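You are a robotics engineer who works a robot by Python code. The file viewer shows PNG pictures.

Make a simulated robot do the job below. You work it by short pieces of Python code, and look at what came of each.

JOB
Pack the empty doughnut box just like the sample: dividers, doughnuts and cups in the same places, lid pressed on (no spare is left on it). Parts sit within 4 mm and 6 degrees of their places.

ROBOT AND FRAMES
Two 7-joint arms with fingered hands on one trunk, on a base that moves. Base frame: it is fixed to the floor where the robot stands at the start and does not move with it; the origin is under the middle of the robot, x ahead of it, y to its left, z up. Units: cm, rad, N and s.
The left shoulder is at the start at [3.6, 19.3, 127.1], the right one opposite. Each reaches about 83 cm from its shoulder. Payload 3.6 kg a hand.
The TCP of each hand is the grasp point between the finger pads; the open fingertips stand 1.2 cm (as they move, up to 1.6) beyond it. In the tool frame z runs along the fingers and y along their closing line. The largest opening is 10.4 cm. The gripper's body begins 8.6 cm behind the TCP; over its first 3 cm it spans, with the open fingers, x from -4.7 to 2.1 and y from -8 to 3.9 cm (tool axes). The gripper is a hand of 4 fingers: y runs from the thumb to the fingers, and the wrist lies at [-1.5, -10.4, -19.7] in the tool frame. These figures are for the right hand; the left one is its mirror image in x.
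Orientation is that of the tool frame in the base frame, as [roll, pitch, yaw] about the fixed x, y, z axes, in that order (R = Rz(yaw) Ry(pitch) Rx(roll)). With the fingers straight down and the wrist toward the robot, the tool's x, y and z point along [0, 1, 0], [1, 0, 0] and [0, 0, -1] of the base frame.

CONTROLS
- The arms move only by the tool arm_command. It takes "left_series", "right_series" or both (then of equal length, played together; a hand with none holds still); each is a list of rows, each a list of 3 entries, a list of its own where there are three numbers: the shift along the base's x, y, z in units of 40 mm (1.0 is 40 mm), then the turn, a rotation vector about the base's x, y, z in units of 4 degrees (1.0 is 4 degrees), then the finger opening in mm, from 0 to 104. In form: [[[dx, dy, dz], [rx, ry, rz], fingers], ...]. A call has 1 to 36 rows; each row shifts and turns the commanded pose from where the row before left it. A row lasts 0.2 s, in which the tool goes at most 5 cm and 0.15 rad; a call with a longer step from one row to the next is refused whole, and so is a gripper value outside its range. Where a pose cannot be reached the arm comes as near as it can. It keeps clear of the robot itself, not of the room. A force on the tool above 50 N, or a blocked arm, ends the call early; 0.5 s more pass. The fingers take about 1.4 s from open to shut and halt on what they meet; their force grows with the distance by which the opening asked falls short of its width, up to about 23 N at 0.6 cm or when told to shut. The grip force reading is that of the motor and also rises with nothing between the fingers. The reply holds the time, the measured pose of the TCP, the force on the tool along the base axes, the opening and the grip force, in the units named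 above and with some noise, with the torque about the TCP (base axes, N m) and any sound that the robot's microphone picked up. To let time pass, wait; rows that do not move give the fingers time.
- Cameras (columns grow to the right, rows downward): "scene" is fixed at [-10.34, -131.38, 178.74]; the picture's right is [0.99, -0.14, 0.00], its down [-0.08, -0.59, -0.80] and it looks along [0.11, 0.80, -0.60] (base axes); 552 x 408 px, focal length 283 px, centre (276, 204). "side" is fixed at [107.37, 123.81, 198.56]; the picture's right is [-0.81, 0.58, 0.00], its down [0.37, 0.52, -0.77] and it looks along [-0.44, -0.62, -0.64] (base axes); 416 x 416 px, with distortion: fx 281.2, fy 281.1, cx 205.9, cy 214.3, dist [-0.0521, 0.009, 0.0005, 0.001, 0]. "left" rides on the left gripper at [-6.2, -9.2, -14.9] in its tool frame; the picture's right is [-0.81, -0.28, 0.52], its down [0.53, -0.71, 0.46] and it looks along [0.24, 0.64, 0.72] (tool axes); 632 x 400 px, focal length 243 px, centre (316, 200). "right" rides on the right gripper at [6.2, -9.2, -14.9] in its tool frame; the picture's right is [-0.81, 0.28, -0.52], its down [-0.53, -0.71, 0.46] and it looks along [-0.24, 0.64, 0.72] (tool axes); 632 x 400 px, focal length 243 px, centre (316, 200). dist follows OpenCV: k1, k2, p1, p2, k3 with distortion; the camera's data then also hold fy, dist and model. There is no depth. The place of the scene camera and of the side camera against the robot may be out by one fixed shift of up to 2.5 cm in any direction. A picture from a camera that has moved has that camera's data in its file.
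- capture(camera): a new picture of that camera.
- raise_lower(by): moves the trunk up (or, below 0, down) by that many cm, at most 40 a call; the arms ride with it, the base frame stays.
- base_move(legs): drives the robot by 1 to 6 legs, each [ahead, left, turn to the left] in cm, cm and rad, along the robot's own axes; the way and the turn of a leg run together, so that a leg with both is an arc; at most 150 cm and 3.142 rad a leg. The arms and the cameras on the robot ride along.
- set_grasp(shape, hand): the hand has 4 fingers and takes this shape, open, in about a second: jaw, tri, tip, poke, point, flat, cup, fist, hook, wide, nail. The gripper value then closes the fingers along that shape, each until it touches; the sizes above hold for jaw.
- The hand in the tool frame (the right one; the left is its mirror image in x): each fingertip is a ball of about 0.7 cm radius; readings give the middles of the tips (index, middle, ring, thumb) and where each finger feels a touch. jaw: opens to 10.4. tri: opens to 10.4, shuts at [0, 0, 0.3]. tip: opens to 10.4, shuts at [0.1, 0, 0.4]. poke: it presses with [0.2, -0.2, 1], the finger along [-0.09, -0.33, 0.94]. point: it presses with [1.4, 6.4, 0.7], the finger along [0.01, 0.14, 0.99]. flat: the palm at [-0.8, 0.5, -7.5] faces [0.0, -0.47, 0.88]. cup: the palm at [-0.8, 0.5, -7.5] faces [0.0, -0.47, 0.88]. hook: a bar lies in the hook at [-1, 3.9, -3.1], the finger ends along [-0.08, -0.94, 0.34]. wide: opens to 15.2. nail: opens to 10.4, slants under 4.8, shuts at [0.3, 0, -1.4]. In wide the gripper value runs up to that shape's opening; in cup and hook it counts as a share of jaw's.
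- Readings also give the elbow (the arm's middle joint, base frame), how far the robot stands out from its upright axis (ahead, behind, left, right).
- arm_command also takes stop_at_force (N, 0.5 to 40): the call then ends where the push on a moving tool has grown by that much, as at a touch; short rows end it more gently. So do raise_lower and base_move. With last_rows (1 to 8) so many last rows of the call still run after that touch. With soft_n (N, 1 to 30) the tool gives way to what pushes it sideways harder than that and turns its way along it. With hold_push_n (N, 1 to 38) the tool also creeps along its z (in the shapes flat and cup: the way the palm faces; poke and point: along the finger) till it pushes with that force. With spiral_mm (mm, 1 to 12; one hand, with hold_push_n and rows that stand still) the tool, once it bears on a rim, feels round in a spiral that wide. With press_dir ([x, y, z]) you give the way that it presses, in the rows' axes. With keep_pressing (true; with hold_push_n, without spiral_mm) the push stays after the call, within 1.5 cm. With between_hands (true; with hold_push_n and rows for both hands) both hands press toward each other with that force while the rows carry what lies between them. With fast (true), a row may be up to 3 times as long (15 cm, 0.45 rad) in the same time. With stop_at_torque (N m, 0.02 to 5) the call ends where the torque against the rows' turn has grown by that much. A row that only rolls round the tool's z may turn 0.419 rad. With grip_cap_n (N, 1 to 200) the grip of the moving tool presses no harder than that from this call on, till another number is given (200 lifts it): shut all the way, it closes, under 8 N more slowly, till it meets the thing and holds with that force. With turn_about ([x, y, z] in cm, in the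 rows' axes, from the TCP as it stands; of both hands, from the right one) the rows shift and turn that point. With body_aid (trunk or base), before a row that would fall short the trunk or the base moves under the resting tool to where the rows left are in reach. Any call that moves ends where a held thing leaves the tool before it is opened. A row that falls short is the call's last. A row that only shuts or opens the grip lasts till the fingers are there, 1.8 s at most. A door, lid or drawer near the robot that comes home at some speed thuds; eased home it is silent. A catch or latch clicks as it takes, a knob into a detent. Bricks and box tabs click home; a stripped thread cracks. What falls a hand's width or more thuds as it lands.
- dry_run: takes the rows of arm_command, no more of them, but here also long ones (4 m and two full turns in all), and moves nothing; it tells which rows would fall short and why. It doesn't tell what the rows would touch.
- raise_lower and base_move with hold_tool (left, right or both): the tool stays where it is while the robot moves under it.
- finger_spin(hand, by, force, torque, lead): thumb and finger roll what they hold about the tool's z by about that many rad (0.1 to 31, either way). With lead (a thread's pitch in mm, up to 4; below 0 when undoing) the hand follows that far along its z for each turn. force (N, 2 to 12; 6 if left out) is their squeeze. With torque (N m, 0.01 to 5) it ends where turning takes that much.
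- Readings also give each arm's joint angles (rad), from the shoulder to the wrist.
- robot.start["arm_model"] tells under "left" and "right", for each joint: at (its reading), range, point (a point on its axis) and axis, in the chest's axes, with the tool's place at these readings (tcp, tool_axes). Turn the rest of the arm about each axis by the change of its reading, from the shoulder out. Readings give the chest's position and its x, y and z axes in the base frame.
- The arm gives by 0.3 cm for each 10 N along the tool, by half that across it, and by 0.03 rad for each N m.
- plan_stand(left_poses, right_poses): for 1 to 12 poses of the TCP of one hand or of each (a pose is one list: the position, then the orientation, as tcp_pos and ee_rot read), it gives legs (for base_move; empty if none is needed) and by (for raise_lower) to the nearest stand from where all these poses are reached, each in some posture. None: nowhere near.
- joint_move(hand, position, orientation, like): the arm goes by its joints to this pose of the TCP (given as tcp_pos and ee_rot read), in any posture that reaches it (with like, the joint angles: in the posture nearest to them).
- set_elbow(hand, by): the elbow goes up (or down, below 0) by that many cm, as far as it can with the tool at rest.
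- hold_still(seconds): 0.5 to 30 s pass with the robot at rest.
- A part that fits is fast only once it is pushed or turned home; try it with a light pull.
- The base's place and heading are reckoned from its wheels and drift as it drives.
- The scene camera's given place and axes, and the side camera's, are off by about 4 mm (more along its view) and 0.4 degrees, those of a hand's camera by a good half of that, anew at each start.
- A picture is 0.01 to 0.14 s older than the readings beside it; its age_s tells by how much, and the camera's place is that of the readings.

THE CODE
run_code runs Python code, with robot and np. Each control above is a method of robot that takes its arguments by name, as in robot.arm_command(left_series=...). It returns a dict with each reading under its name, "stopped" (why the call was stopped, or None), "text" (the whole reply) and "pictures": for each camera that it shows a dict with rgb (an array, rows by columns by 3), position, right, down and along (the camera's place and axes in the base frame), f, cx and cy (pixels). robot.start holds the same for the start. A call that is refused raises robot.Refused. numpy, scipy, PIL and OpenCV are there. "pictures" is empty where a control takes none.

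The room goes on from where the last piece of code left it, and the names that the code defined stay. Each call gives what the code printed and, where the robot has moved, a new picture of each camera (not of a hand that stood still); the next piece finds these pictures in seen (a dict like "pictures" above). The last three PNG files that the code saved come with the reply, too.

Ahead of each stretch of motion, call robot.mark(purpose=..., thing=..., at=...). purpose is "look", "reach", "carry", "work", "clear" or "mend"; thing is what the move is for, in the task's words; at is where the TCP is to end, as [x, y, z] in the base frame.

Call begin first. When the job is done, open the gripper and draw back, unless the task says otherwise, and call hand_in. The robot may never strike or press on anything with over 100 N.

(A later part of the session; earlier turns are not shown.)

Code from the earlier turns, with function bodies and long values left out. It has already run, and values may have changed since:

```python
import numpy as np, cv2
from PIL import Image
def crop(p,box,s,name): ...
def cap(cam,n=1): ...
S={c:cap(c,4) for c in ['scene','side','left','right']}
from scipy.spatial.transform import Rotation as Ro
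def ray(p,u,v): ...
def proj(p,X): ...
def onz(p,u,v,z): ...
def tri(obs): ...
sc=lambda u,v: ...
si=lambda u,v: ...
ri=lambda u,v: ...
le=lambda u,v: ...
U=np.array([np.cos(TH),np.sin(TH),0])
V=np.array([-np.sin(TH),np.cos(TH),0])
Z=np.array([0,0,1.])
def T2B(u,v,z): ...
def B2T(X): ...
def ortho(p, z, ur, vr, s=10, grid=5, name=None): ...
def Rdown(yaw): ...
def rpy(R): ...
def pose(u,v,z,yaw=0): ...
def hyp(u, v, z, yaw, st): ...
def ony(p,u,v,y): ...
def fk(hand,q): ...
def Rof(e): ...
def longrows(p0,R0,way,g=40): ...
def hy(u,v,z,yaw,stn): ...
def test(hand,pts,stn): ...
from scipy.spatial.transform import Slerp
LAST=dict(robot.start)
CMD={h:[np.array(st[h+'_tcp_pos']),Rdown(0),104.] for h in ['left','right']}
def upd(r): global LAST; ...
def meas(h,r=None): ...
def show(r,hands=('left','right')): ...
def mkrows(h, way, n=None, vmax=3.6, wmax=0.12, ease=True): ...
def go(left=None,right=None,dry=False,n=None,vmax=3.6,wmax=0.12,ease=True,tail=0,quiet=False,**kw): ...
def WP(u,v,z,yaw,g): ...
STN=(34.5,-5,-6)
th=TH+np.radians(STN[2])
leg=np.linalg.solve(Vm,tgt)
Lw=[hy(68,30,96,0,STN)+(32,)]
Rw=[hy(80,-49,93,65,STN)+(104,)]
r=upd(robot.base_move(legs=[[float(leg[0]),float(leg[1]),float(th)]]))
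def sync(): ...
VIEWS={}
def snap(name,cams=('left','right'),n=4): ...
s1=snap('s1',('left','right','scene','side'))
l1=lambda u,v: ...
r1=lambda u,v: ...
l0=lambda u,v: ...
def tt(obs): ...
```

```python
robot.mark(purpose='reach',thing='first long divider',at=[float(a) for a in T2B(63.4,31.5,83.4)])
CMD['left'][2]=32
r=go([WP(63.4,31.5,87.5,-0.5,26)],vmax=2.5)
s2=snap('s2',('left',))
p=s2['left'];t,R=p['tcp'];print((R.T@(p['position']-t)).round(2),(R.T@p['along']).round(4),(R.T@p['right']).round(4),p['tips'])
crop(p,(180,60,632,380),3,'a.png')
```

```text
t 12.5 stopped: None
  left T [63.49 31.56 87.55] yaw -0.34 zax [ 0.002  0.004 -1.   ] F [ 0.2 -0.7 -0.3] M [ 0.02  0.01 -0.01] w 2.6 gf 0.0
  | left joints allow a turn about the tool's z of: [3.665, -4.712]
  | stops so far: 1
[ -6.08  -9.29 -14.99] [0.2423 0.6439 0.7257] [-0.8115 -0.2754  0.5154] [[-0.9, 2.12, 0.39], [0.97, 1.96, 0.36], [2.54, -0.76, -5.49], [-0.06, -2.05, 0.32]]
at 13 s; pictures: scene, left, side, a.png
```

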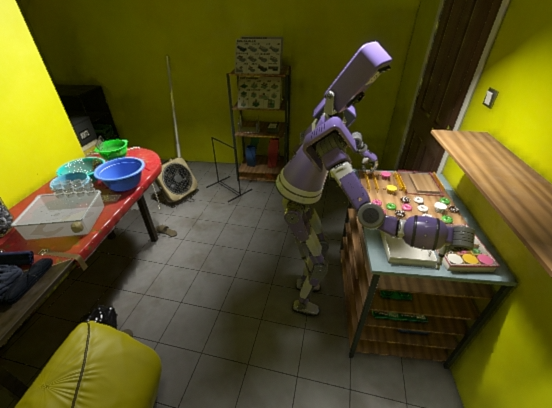

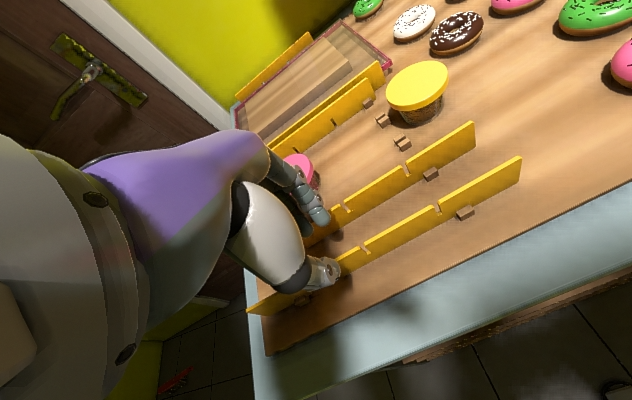

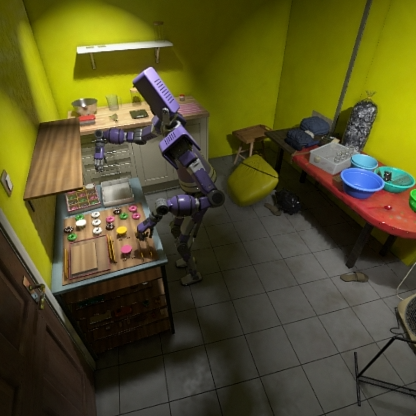

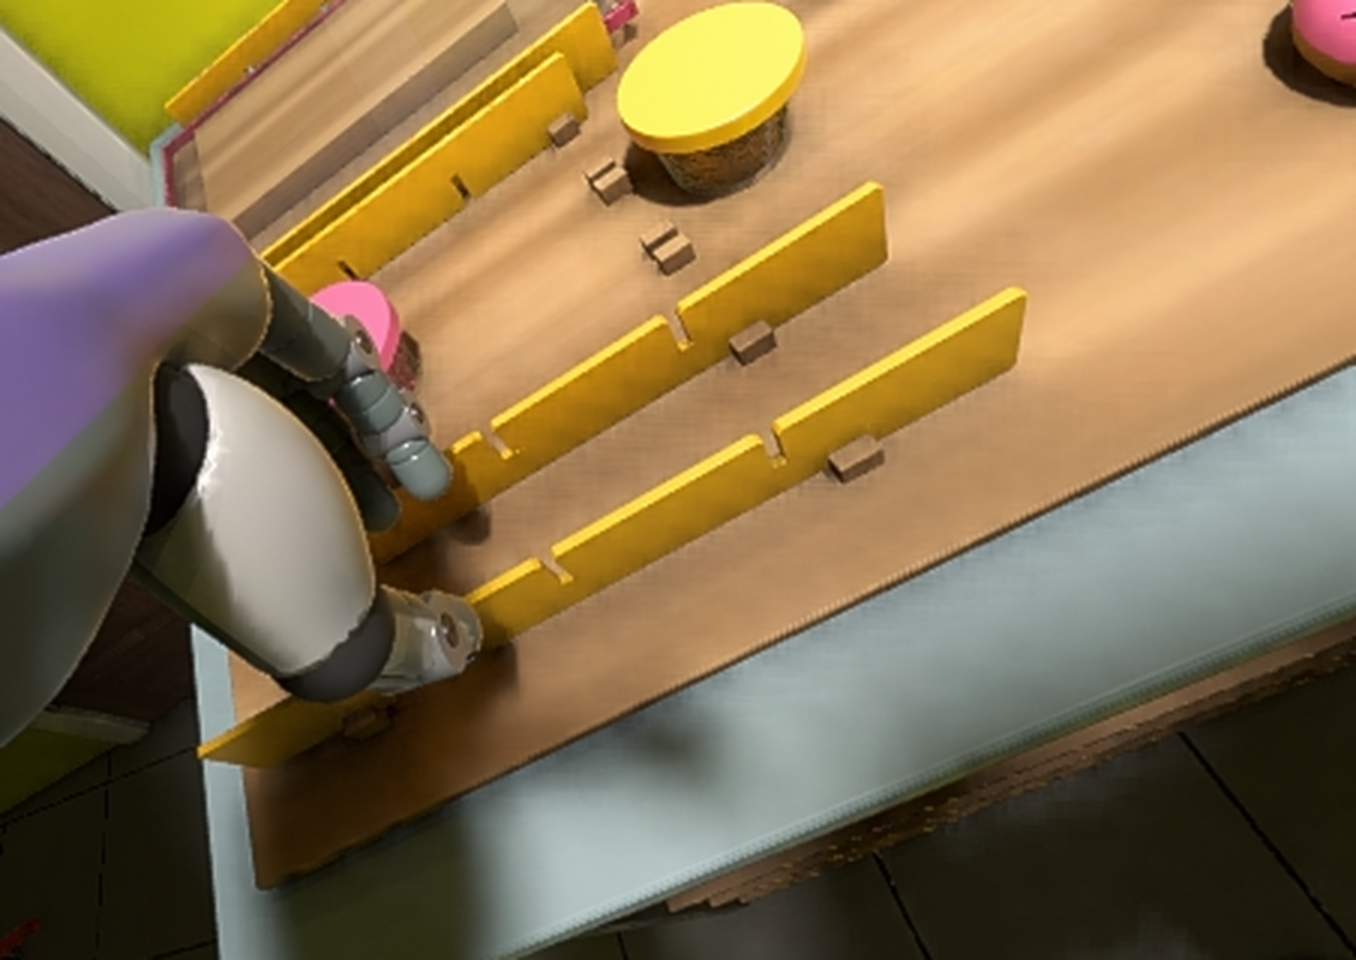

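```python
from scipy.optimize import least_squares
from scipy.ndimage import map_coordinates
def samp(img,q):
    q=np.asarray(q)
    return np.stack([map_coordinates(img[...,c].astype(float),[q[...,1]-.5,q[...,0]-.5],order=1,mode='nearest') for c in range(3)],-1)
def find_edges(p,Pts,Tan,w=3.0,minc=25,test=None):
    # Pts,Tan: 3D points, tangents. returns found 2D pts, normals, ok
    q=proj(p,Pts);t=proj(p,Pts+0.01*Tan)-q;t/=np.linalg.norm(t,axis=1)[:,None];n=np.stack([t[:,1],-t[:,0]],1)
    s=np.arange(-w-1,w+1.01,.25)
    pr=np.mean([samp(p['rgb'],q[:,None]+n[:,None]*s[None,:,None]+k*t[:,None]) for k in(-1,0,1)],0)
    g=pr[:,4:]-pr[:,:-4];sg=s[2:-2]
    gm=np.linalg.norm(g*np.array([1,1,1.]),axis=2) if test is None else test(pr,g)
    gw=gm*np.exp(-.5*(sg/(w*.9))**2)
    i=gw.argmax(1);off=np.zeros(len(q));ok=np.zeros(len(q),bool)
    for k in range(len(q)):
        j=i[k]
        if j<1 or j>len(sg)-2: continue
        a,b=max(0,j-4),min(len(sg),j+5);ww=np.clip(gm[k,a:b]-.5*gm[k,j],0,None)
        if ww.sum()<=0: continue
        off[k]=(ww*sg[a:b]).sum()/ww.sum();ok[k]=gm[k,j]>minc
    H,W=p['rgb'].shape[:2]
    ok&=(q[:,0]>3)&(q[:,0]<W-3)&(q[:,1]>3)&(q[:,1]<H-3)
    if 'mask' in p: ok&=~p['mask'][np.clip(q[:,1].astype(int),0,H-1),np.clip(q[:,0].astype(int),0,W-1)]
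    return q+n*off[:,None],n,ok
def segpts(segs,step=0.3):
    Pp=[];Tt=[];ns=[]
    for a,b in segs:
        n=max(2,int(np.linalg.norm(np.array(b)-a)/step));ns.append(n)
    return ns
def segeval(segs,ns):
    Pp=[];Tt=[]
    for (a,b),n in zip(segs,ns):
        a=np.array(a,float);b=np.array(b,float);f=(np.arange(n)+.5)/n
        Pp.append(a+f[:,None]*(b-a));Tt.append(np.tile((b-a)/np.linalg.norm(b-a),(n,1)))
    return np.vstack(Pp),np.vstack(Tt)
def fitmodel(model,x0,views,free=None,ws=(4,3,2,2),prior=None,step=0.3,minc=20,test=None,verbose=True):
    # model(x,view_index,p)-> list of 3D segments (base frame)
    x=np.array(x0,float);free=list(range(len(x))) if free is None else list(free)
    ns=[segpts(model(x,i,p),step) for i,p in enumerate(views)]
    for w in ws:
        ob=[find_edges(p,*segeval(model(x,i,p),ns[i]),w,minc,test) for i,p in enumerate(views)]
        def res(y):
            xx=x.copy();xx[free]=y;out=[]
            for i,p in enumerate(views):
                f,n,ok=ob[i];q=proj(p,segeval(model(xx,i,p),ns[i])[0]);out.append(((q-f)*n).sum(1)[ok])
            if prior: out.append(np.atleast_1d(prior(xx)))
            return np.concatenate(out)
        sol=least_squares(res,x[free],loss='cauchy',f_scale=0.25*w/2+0.1,diff_step=None);x[free]=sol.x
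    rr=res(sol.x);
    if verbose:
        try: sd=np.sqrt(np.diag(np.linalg.inv(sol.jac.T@sol.jac)))*0.3
        except: sd=None
        print('n',len(rr),'med|r|',np.median(abs(rr)).round(3),'inl',(abs(rr)<.7).mean().round(2),'sd',None if sd is None else sd.round(3))
    return x
def overlay(p,segs,box,s,name,pts=None,col=(0,0,255)):
    im=np.array(Image.fromarray(p['rgb']).crop(box).resize(((box[2]-box[0])*s,(box[3]-box[1])*s),Image.BICUBIC))
    for a,b in segs:
        q=(proj(p,np.linspace(a,b,2))-box[:2])*s-.5
        cv2.line(im,tuple(int(c) for c in q[0]*16),tuple(int(c) for c in q[1]*16),col,1,cv2.LINE_AA,4)
    if pts is not None:
        for q in (proj(p,np.array(pts))-box[:2])*s-.5: cv2.circle(im,tuple(int(c) for c in q*16),40,(255,0,0),1,cv2.LINE_AA,4)
    Image.fromarray(im).save(name)
def frameT(u,v,z,yaw=0,a=0,b=0):
    # object frame: axes (U,V,Z) turned by yaw (deg) about z, a about own U, b about own V
    R=np.stack([U,V,Z],1)@Ro.from_euler('ZXY',[yaw,a,b],degrees=True).as_matrix()
    return T2B(u,v,z),R
def divsegs(o,R,L,H,T,slots,up,cam,sw=0.55,full=False):
    # local: x thickness, y length, z up; origin at top centre
    c=R.T@(cam-o);sx=np.sign(c[0]);X=lambda x,y,z:o+R@np.array([x,y,z])
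    near,far=sx*T/2,-sx*T/2
    br=[-L/2]+[y for s_ in slots for y in(s_-sw/2,s_+sw/2)]+[L/2]
    pieces=[(br[i]+.3,br[i+1]-.3) for i in range(0,len(br),2)];whole=[(-L/2+.3,L/2-.3)]
    S_=[]
    for a,b in (pieces if up else whole): S_.append((X(far,a,0),X(far,b,0)))
    for a,b in (whole if up else pieces): S_.append((X(near,a,-H),X(near,b,-H)))
    for e in(-L/2,L/2):
        xx=far if (c[1]-e)*np.sign(e)>0 else near
        S_.append((X(xx,e,-.25),X(xx,e,-H+.25)))
    for s_ in slots:
        for sg in(-1,1):
            e=s_+sg*sw/2;xx=far if (c[1]-e)*(-sg)>0 else near
            z0,z1=(-.3,-H/2+.35) if up else(-H/2-.3,-H+.3)
            S_.append((X(xx,e,z0),X(xx,e,z1)))
    if full:
        for a,b in (pieces if up else whole): S_.append((X(near,a,0),X(near,b,0)))
    return S_
def polymask(polys,shape=(400,632)):
    m=np.zeros(shape,np.uint8)
    for q in polys: cv2.fillPoly(m,[np.array(q,np.int32)],1)
    return m>0
HML=polymask([[(0,125),(260,125),(275,145),(310,165),(338,222),(345,262),(343,283),(305,292),(285,298),(255,275),(228,250),(205,280),(150,330),(120,400),(0,400)]])
for k in['s1L','s2L']: VIEWS[k]['mask']=HML
def m2(x,i,p):
    L,H,T,pitch,sw=x[:5];out=[]
    for k in(0,1):
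        u,v,z,yaw=x[5+4*k:9+4*k]
        out+=divsegs(*frameT(u,v,z,yaw),L,H,T,[-pitch,0,pitch],True,p['position'],sw,full=True)
    return out
x0=[25.5,3.0,0.3,6.45,0.55,63.4,29.17,84.25,-.5,68.25,29.15,84.25,-.5]
vs=[VIEWS['s1L'],VIEWS['s2L']]
x=fitmodel(m2,x0,vs,ws=(3,2,1.5,1.2,1.2),step=0.2);print(x.round(3))
overlay(vs[1],m2(x,1,vs[1]),(240,110,530,330),5,'a.png')
```

```text
n 1042 med|r| 0.058 inl 0.95 sd [0.024 0.006 0.003 0.012 0.013 0.007 0.01  0.017 0.013 0.01  0.01  0.016
 0.024]
[25.46   3.351  0.321  6.456  0.384 63.25  29.279 84.567 -0.611 68.027
 29.229 84.579 -0.628]
at 13 s; pictures: a.png
```

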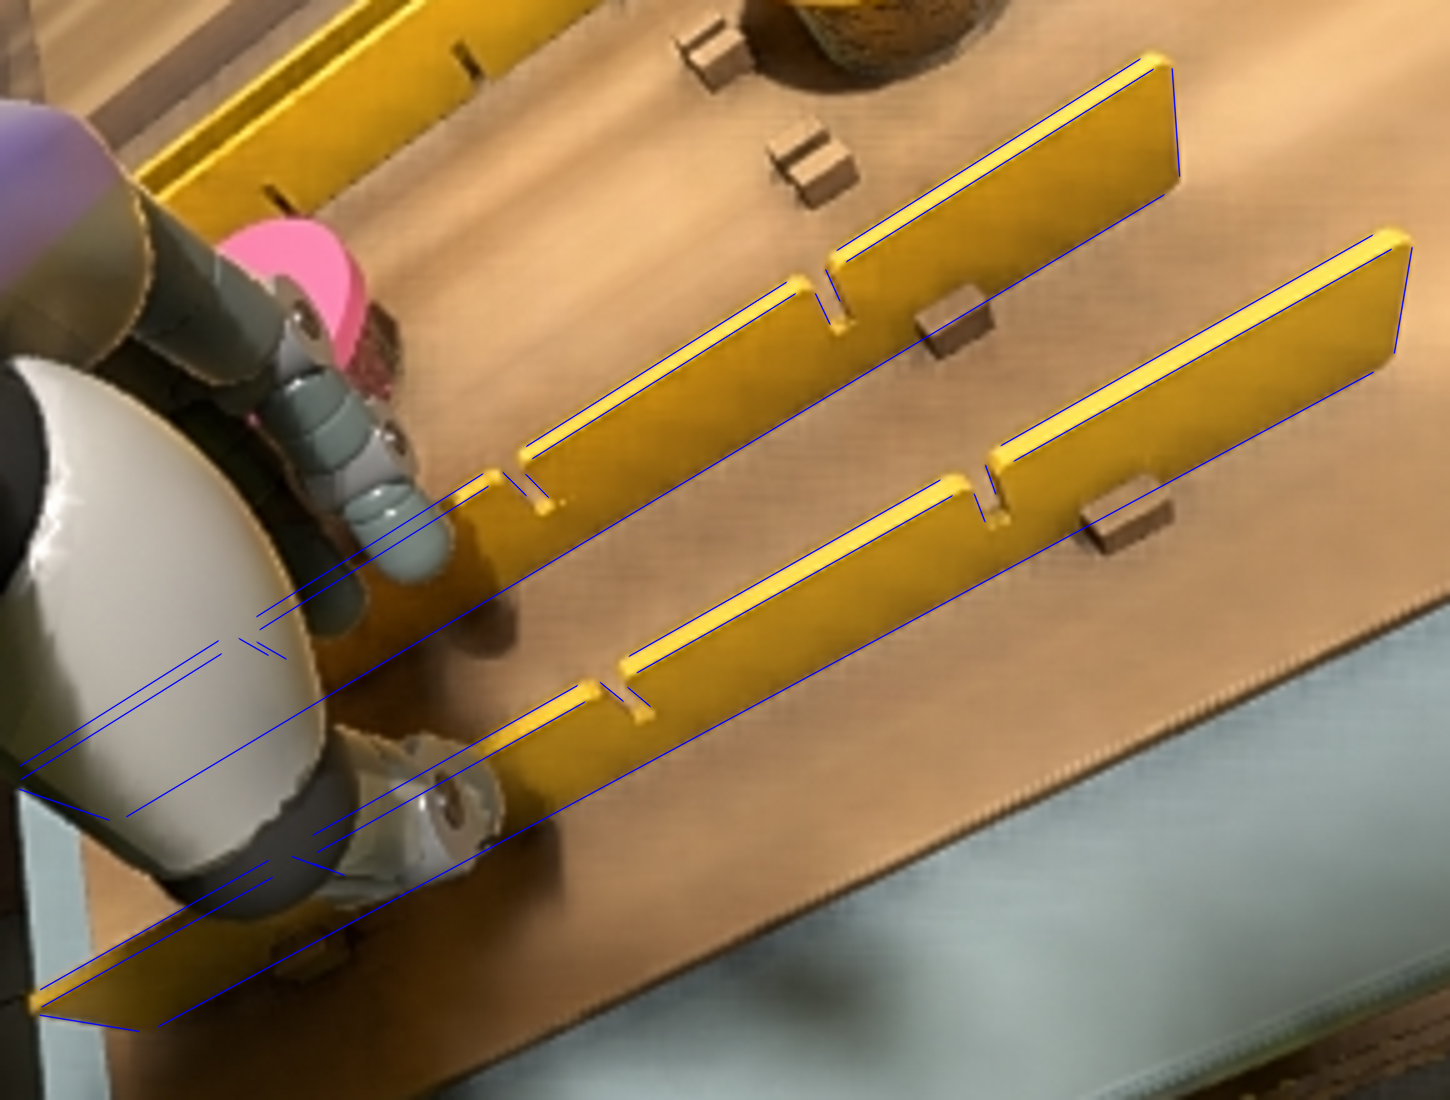

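```python
DL=dict(L=x[0],H=x[1],T=x[2],pitch=x[3],sw=x[4]);LONG=x[5:].reshape(2,4).copy()
r=go([WP(63.25,31.5,83.6,-0.6,18)],vmax=1.6)
r=upd(robot.arm_command(left_series=[[[0,0,0],[0,0,0],0]],grip_cap_n=15));CMD['left'][2]=0;show(r,['left']);print(r['left_fingertips'])
s3=snap('s3',('left',));p=s3['left']
HML2=polymask([[(0,125),(260,125),(275,145),(310,165),(338,222),(340,262),(325,283),(305,292),(285,298),(255,275),(228,250),(205,280),(150,330),(120,400),(0,400)]])
p['mask']=HML2
def mlong(x,i,p): return divsegs(*frameT(*x),DL['L'],DL['H'],DL['T'],[-DL['pitch'],0,DL['pitch']],True,p['position'],DL['sw'],full=True)
xx=fitmodel(mlong,list(LONG[0])+[0,0],[p],ws=(4,3,2,1.5,1.2),step=.2);print(xx.round(3))
overlay(p,mlong(xx,0,p),(190,100,550,360),4,'a.png')
```

```text
t 14.0 stopped: None
  left T [63.35 31.36 83.6 ] yaw -0.80 zax [ 0.001  0.002 -1.   ] F [-0.1  0.8 -0.1] M [-0.01 -0.02  0.02] w 1.76 gf 0.1
  | left joints allow a turn about the tool's z of: [3.665, -1.047]
  | stops so far: 1
t 15.7 stopped: None
  left T [63.36 31.36 83.6 ] yaw -0.80 zax [ 0.001  0.002 -1.   ] F [ 0.7 -0.3  0.3] M [ 0.02 -0.06 -0.04] w 0.14 gf 15.0
  | left_touch: [[-0.86, 0.09, 0.32], [0.93, 0.09, 0.29], -, [0.04, -0.17, 0.2]]
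  | left joints allow a turn about the tool's z of: [3.665, -1.047]
  | stops so far: 1
[[-0.76, 0.63, 0.25], [0.95, 0.59, 0.39], [2.51, -0.74, -6.07], [0.0, -0.69, 0.13]]
n 260 med|r| 0.06 inl 0.99 sd [0.007 0.008 0.011 0.035 0.057 0.087]
[63.416 29.258 84.611 -0.42   0.211  3.029]
at 16 s; pictures: scene, left, side, a.png
```

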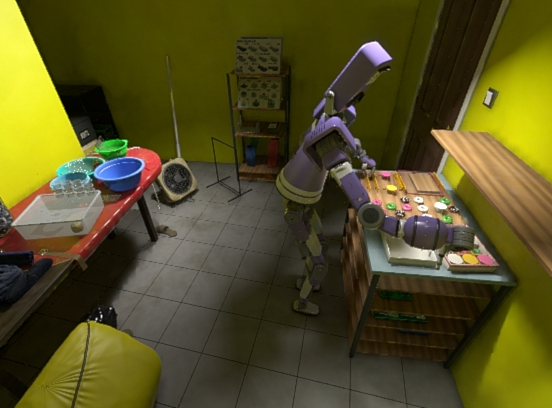

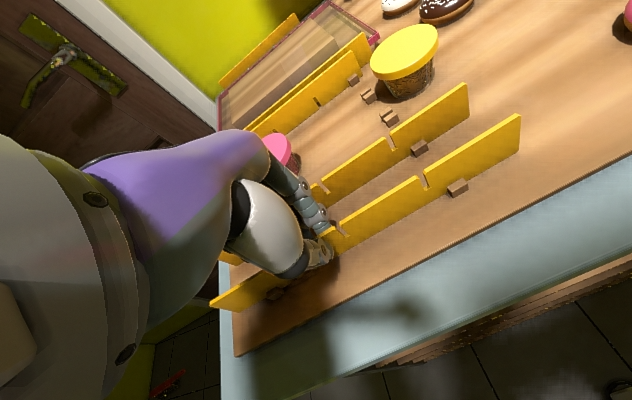

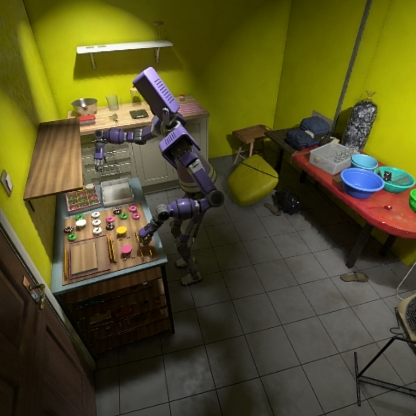

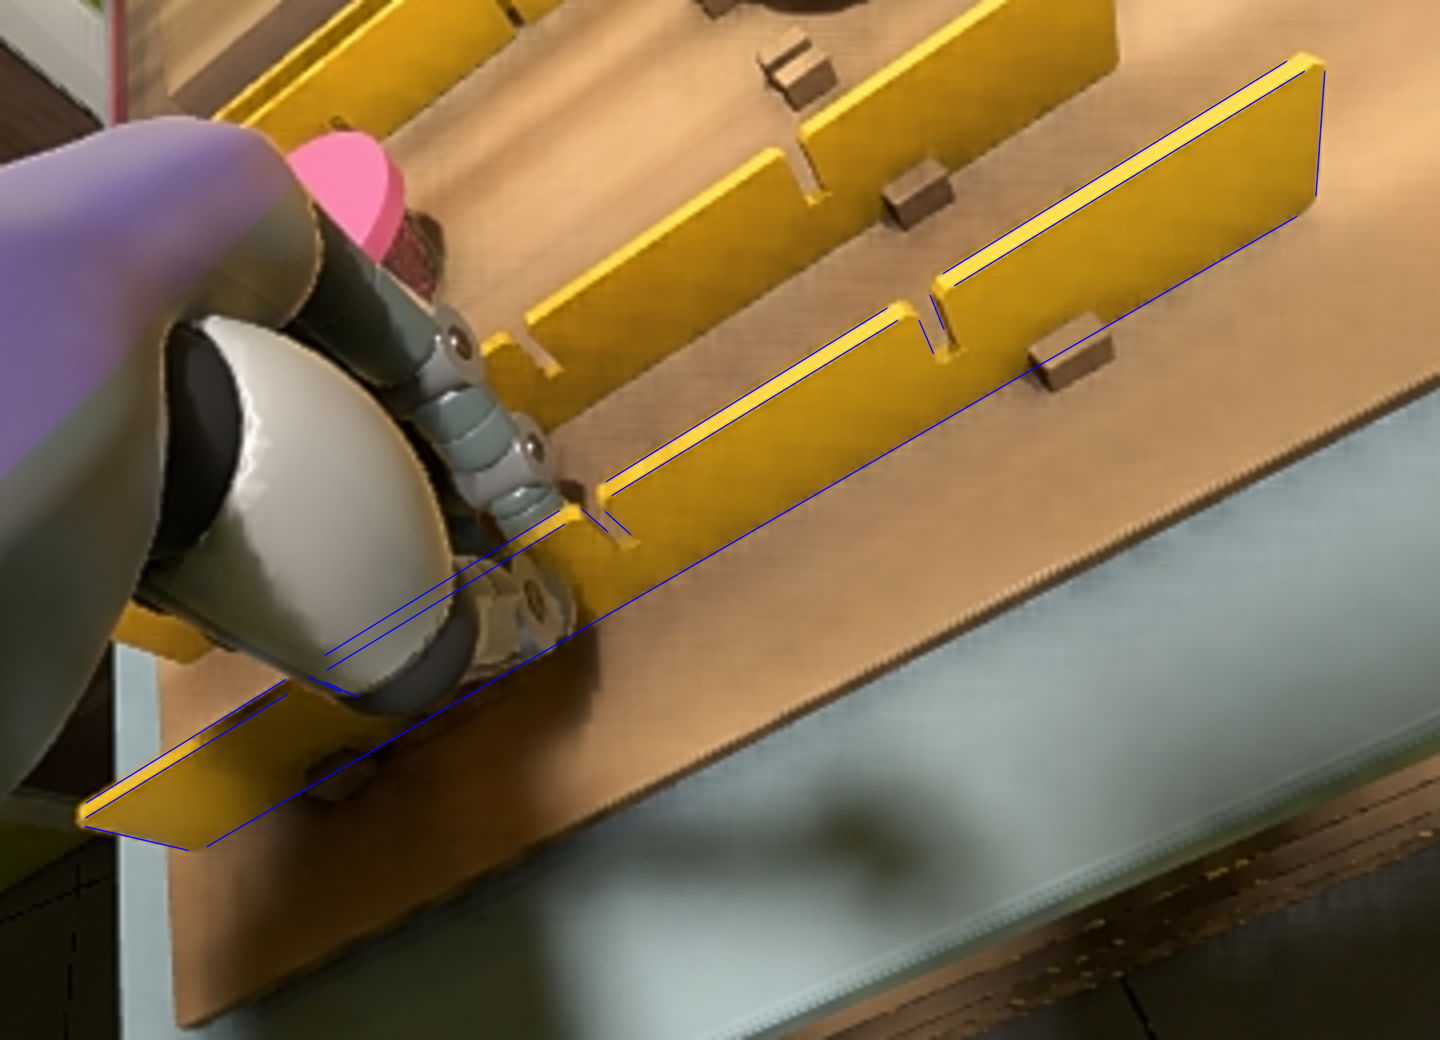

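```python
def retarget(h,cur,des,g=0):
    # cur,des: object frames (o,R) ; returns waypoint for TCP
    dR=des[1]@cur[1].T
    return (des[0]+dR@(CMD[h][0]-cur[0]),dR@CMD[h][1],g)
def incam(p,fr):
    Rc=np.stack([p['right'],p['down'],p['along']],1);u_,_,vt=np.linalg.svd(Rc);Rc=u_@vt
    return Rc.T@(fr[0]-p['position']),Rc.T@fr[1]
def fromcam(p,fc):
    Rc=np.stack([p['right'],p['down'],p['along']],1);u_,_,vt=np.linalg.svd(Rc);Rc=u_@vt
    return p['position']+Rc@fc[0],Rc@fc[1]
def parT(fr):
    e=Ro.from_matrix(np.stack([U,V,Z],1).T@fr[1]).as_euler('ZXY',degrees=True);return np.r_[B2T(fr[0]),e]
held=incam(p,frameT(*xx))
end=retarget('left',frameT(*xx),frameT(76.0,-26.6,90.2,-1.3))
R0=CMD['left'][1]
sl=Slerp([0,1],Ro.from_matrix([R0,end[1]]))
way=[(T2B(63.25,31.5,85.8),R0,0),(T2B(65.5,29.5,89.8),R0,0),(T2B(74,15,91),sl(.4).as_matrix(),0),(T2B(77,-5,91),sl(.9).as_matrix(),0),end]
print(B2T(end[0]))
r=go(way,dry=True)
if 'every row' in r['text']:
    robot.mark(purpose='carry',thing='first long divider',at=[float(a) for a in T2B(76,-24.4,83.4)])
    r=go(way,vmax=3.4)
    s4=snap('s4')
    crop(s4['left'],(180,40,632,380),3,'a.png');crop(s4['right'],(95,0,400,260),4,'b.png')
```

```text
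[ 75.92208099 -24.36044125  89.17239588]
22 rows: every row is in reach
t 20.9 stopped: None
  left T [ 76.06 -24.54  89.11] yaw -1.47 zax [ 0.054 -0.008 -0.998] F [-0.1 -0.8 -0.4] M [-0.    0.01  0.01] w 0.13 gf 15.5
  | left_touch: [[-0.79, 0.11, 0.3], [0.93, 0.02, 0.3], -, [-0.03, -0.17, 0.3]]
  | left joints allow a turn about the tool's z of: [2.269, -0.349]
  | stops so far: 1
at 21 s; pictures: scene, left, side, a.png, b.png
```

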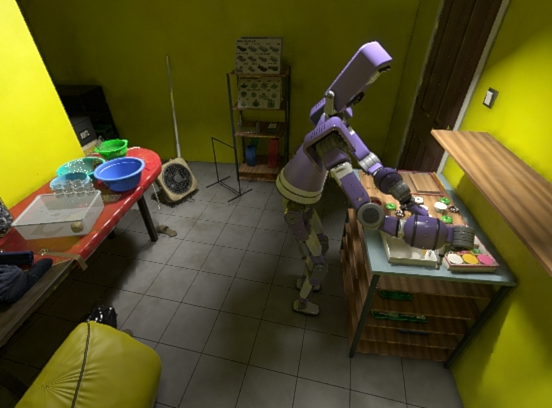

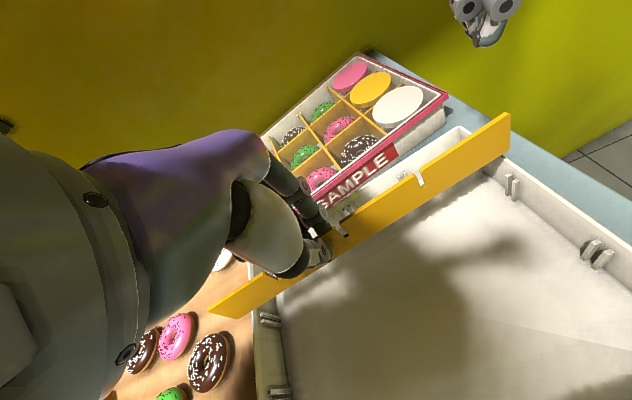

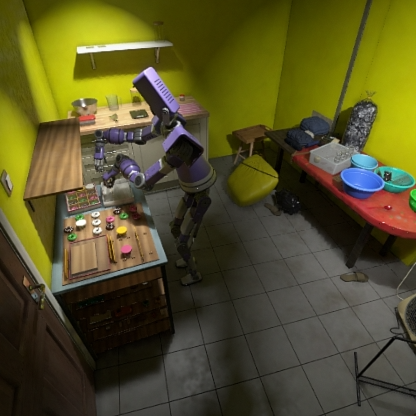

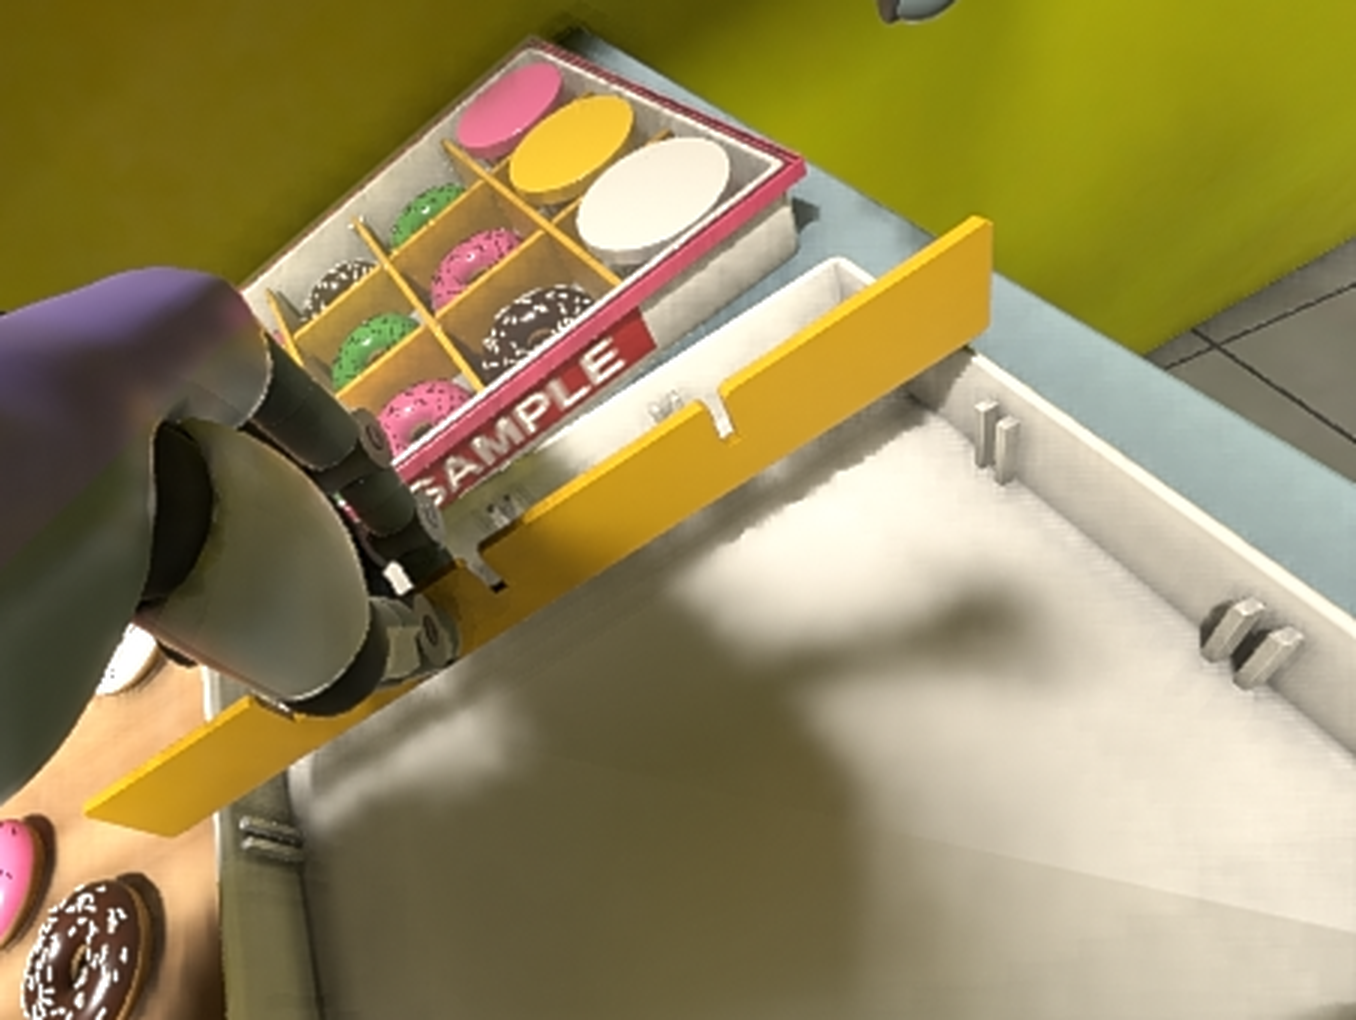

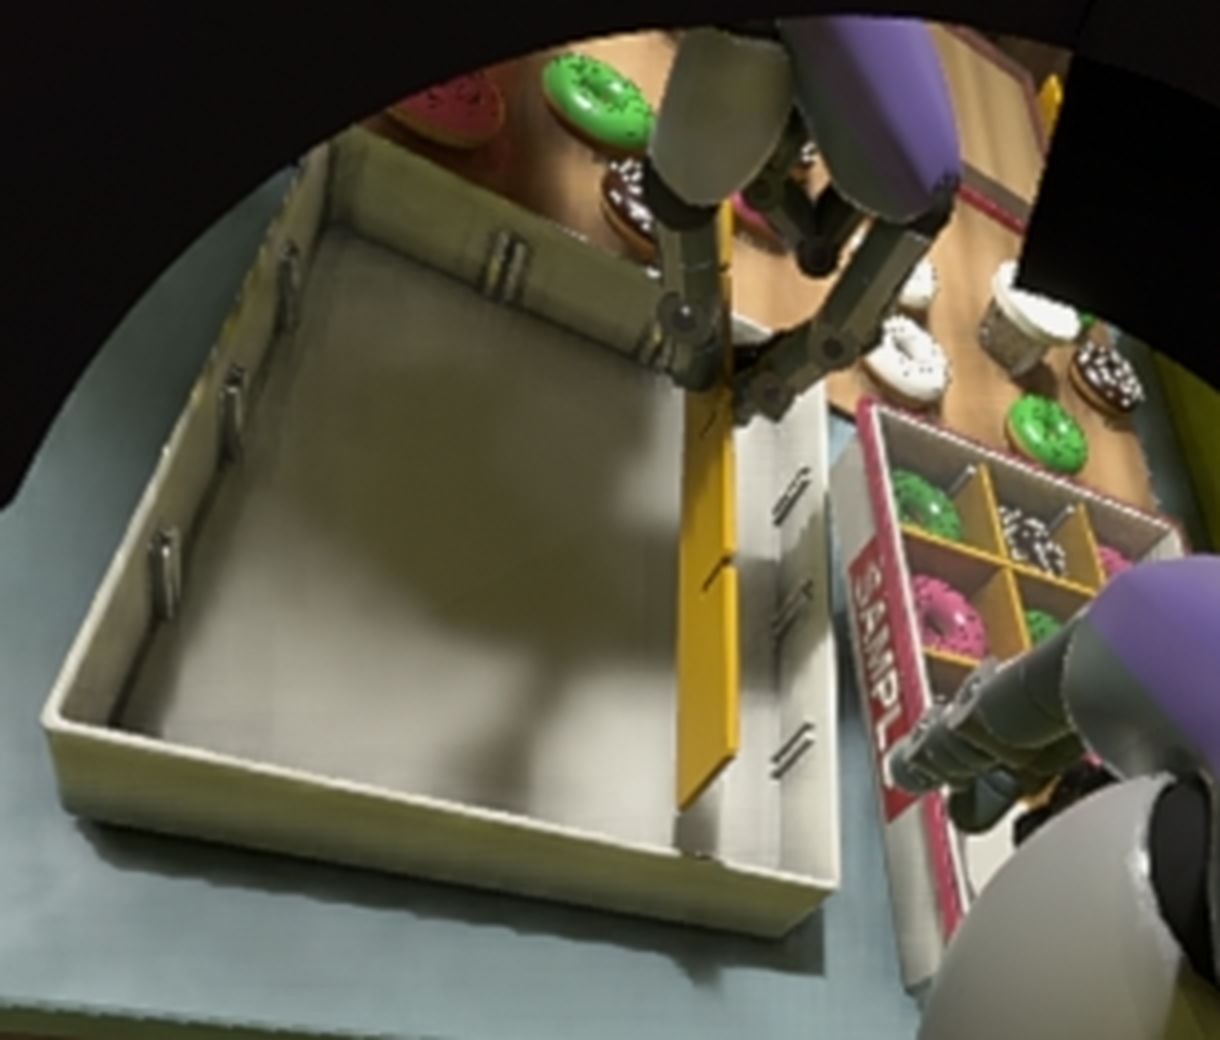

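```python
pL,pR=s4['left'],s4['right'];pL['mask']=HML2
HMR=polymask([[(315,180),(360,155),(375,138),(410,138),(632,170),(632,400),(480,400),(440,320),(403,258),(350,305),(290,350),(270,335),(315,280),(330,215)]])
pR['mask']=HMR|polymask([[(255,0),(340,0),(340,55),(290,108),(258,100)]])|(pR['rgb'].max(2)<25)
pR1=s1['right'];pR1['mask']=HMR|(cv2.dilate((pR1['rgb'].max(2)<25).astype(np.uint8),np.ones((7,7)))>0)
x0=parT(fromcam(pL,held));print(x0.round(3))
def mlong0(x,i,p): return divsegs(*frameT(*x),DL['L'],DL['H'],DL['T'],[-DL['pitch'],0,DL['pitch']],True,p['position'],DL['sw'],full=False)
dL=fitmodel(mlong0,x0,[pL],ws=(4,3,2,1.5,1.2),step=.2);print('L',dL.round(3))
dR_=fitmodel(mlong,dL,[pR],ws=(5,4,3,2,1.5,1.2),step=.2);print('R',dR_.round(3))
overlay(pR,mlong(dR_,0,pR),(230,30,320,220),6,'b.png')
crop(pL,(470,150,632,290),8,'a.png')
crop(pL,(235,280,315,400),8,'c.png')
```

```text
[ 7.5848e+01 -2.6574e+01  9.0215e+01 -1.3850e+00 -2.5600e-01  4.7000e-02]
n 172 med|r| 0.183 inl 0.84 sd [0.022 0.012 0.03  0.124 0.19  0.151]
L [ 75.597 -26.717  90.367   4.733   6.286  -2.755]
n 208 med|r| 0.09 inl 0.98 sd [0.047 0.116 0.113 0.244 0.596 0.226]
R [ 76.192 -26.374  89.512   1.445   0.348   1.196]
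at 21 s; pictures: b.png, a.png, c.png
```

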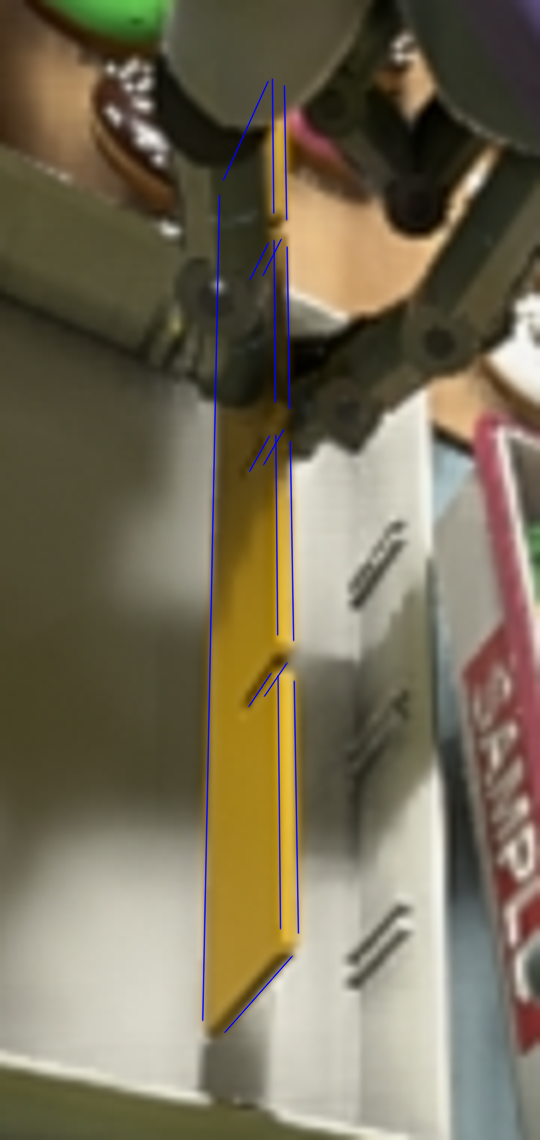

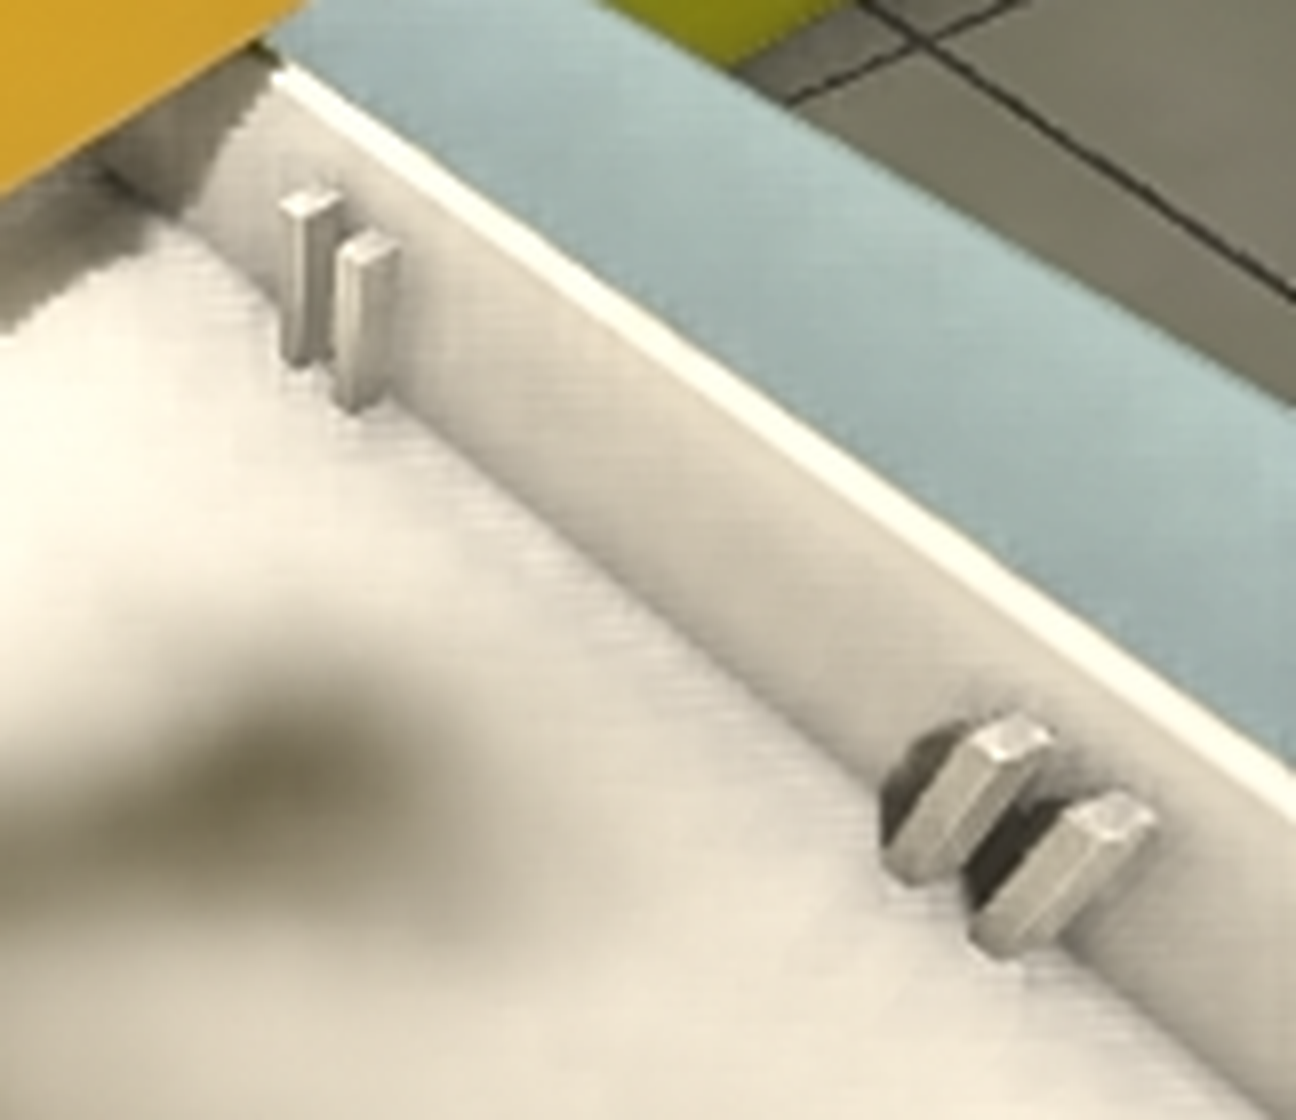

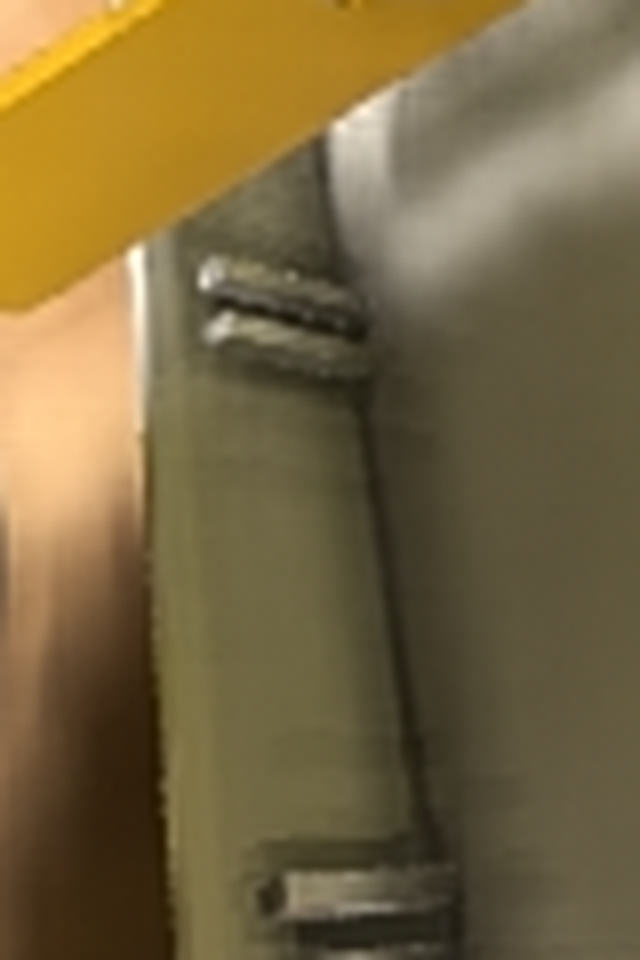

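```python
def ytest(pr,g):
    y=(pr[...,0]+pr[...,1])/2-pr[...,2]
    yn=y/(pr.mean(-1)+20)
    return np.linalg.norm(g,axis=2)*np.clip(abs(yn[:,4:]-yn[:,:-4])*4,0,1)
def pnp(p,model_pts,px,x0):
    def res(x):
        o,R=frameT(*x);return (proj(p,o+np.array(model_pts)@R.T)-np.array(px)).ravel()
    s=least_squares(res,x0);return s.x,np.abs(s.fun).max()
L_,H_=DL['L'],DL['H']
a3=lambda u,v:(180+u/3,40+v/3)
xi,e=pnp(pL,[(-.15,-L_/2,0),(-.15,-L_/2,-H_),(-.15,L_/2,0),(-.15,L_/2,-H_)],[a3(992,222),a3(990,330),a3(86,814),a3(175,837)],x0);print(xi.round(2),e)
dL=fitmodel(mlong0,xi,[pL],ws=(2,1.5,1.2,1.2),step=.2,test=ytest);print('L',dL.round(3))
overlay(pL,mlong(dL,0,pL),(190,100,550,360),4,'a.png')
def boxsegs(x,cam,which):
    u,v,z,yaw,W,Lb,tw,hf,ht=x[:9]   # origin rim centre; hf floor depth, ht outer height
    o,R=frameT(u,v,z,yaw,*(x[9:11] if len(x)>9 else(0,0)));X=lambda a,b,c:o+R@np.array([a,b,c])
    out=[]
    for side,kind,f0,f1 in which:
        ins={'ro':0,'ri':tw,'fl':tw,'bo':0}[kind] if kind[0]!='v' else 0
        zz={'ro':0,'ri':0,'fl':-hf,'bo':-ht}[kind]
        a,b=W/2-ins,Lb/2-ins
        if side=='N': out.append((X(-a,f0,zz),X(-a,f1,zz)))
        if side=='F': out.append((X(a,f0,zz),X(a,f1,zz)))
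        if side=='L': out.append((X(f0,b,zz),X(f1,b,zz)))
        if side=='R': out.append((X(f0,-b,zz),X(f1,-b,zz)))
    return out
xb0=[72.9,-26.6,84.5,-1.3,19.7,26.2,0.3,3.6,3.9]
allw=[(s_,k,-(9.5 if s_ in'LR' else 12.7),(9.5 if s_ in'LR' else 12.7)) for s_ in'NFLR' for k in('ro','ri','fl')]
overlay(pR1,boxsegs(xb0,0,allw),(95,20,320,245),5,'b.png')
overlay(pL,boxsegs(xb0,0,allw),(230,100,632,400),3,'c.png')
```

```text
[ 75.98 -26.57  90.05   1.27   0.66   1.35] 0.4898492180202254
n 187 med|r| 0.101 inl 0.99 sd [0.008 0.009 0.01  0.037 0.06  0.117]
L [ 75.956 -26.585  90.129   1.484   0.864   1.151]
at 21 s; pictures: a.png, b.png, c.png
```

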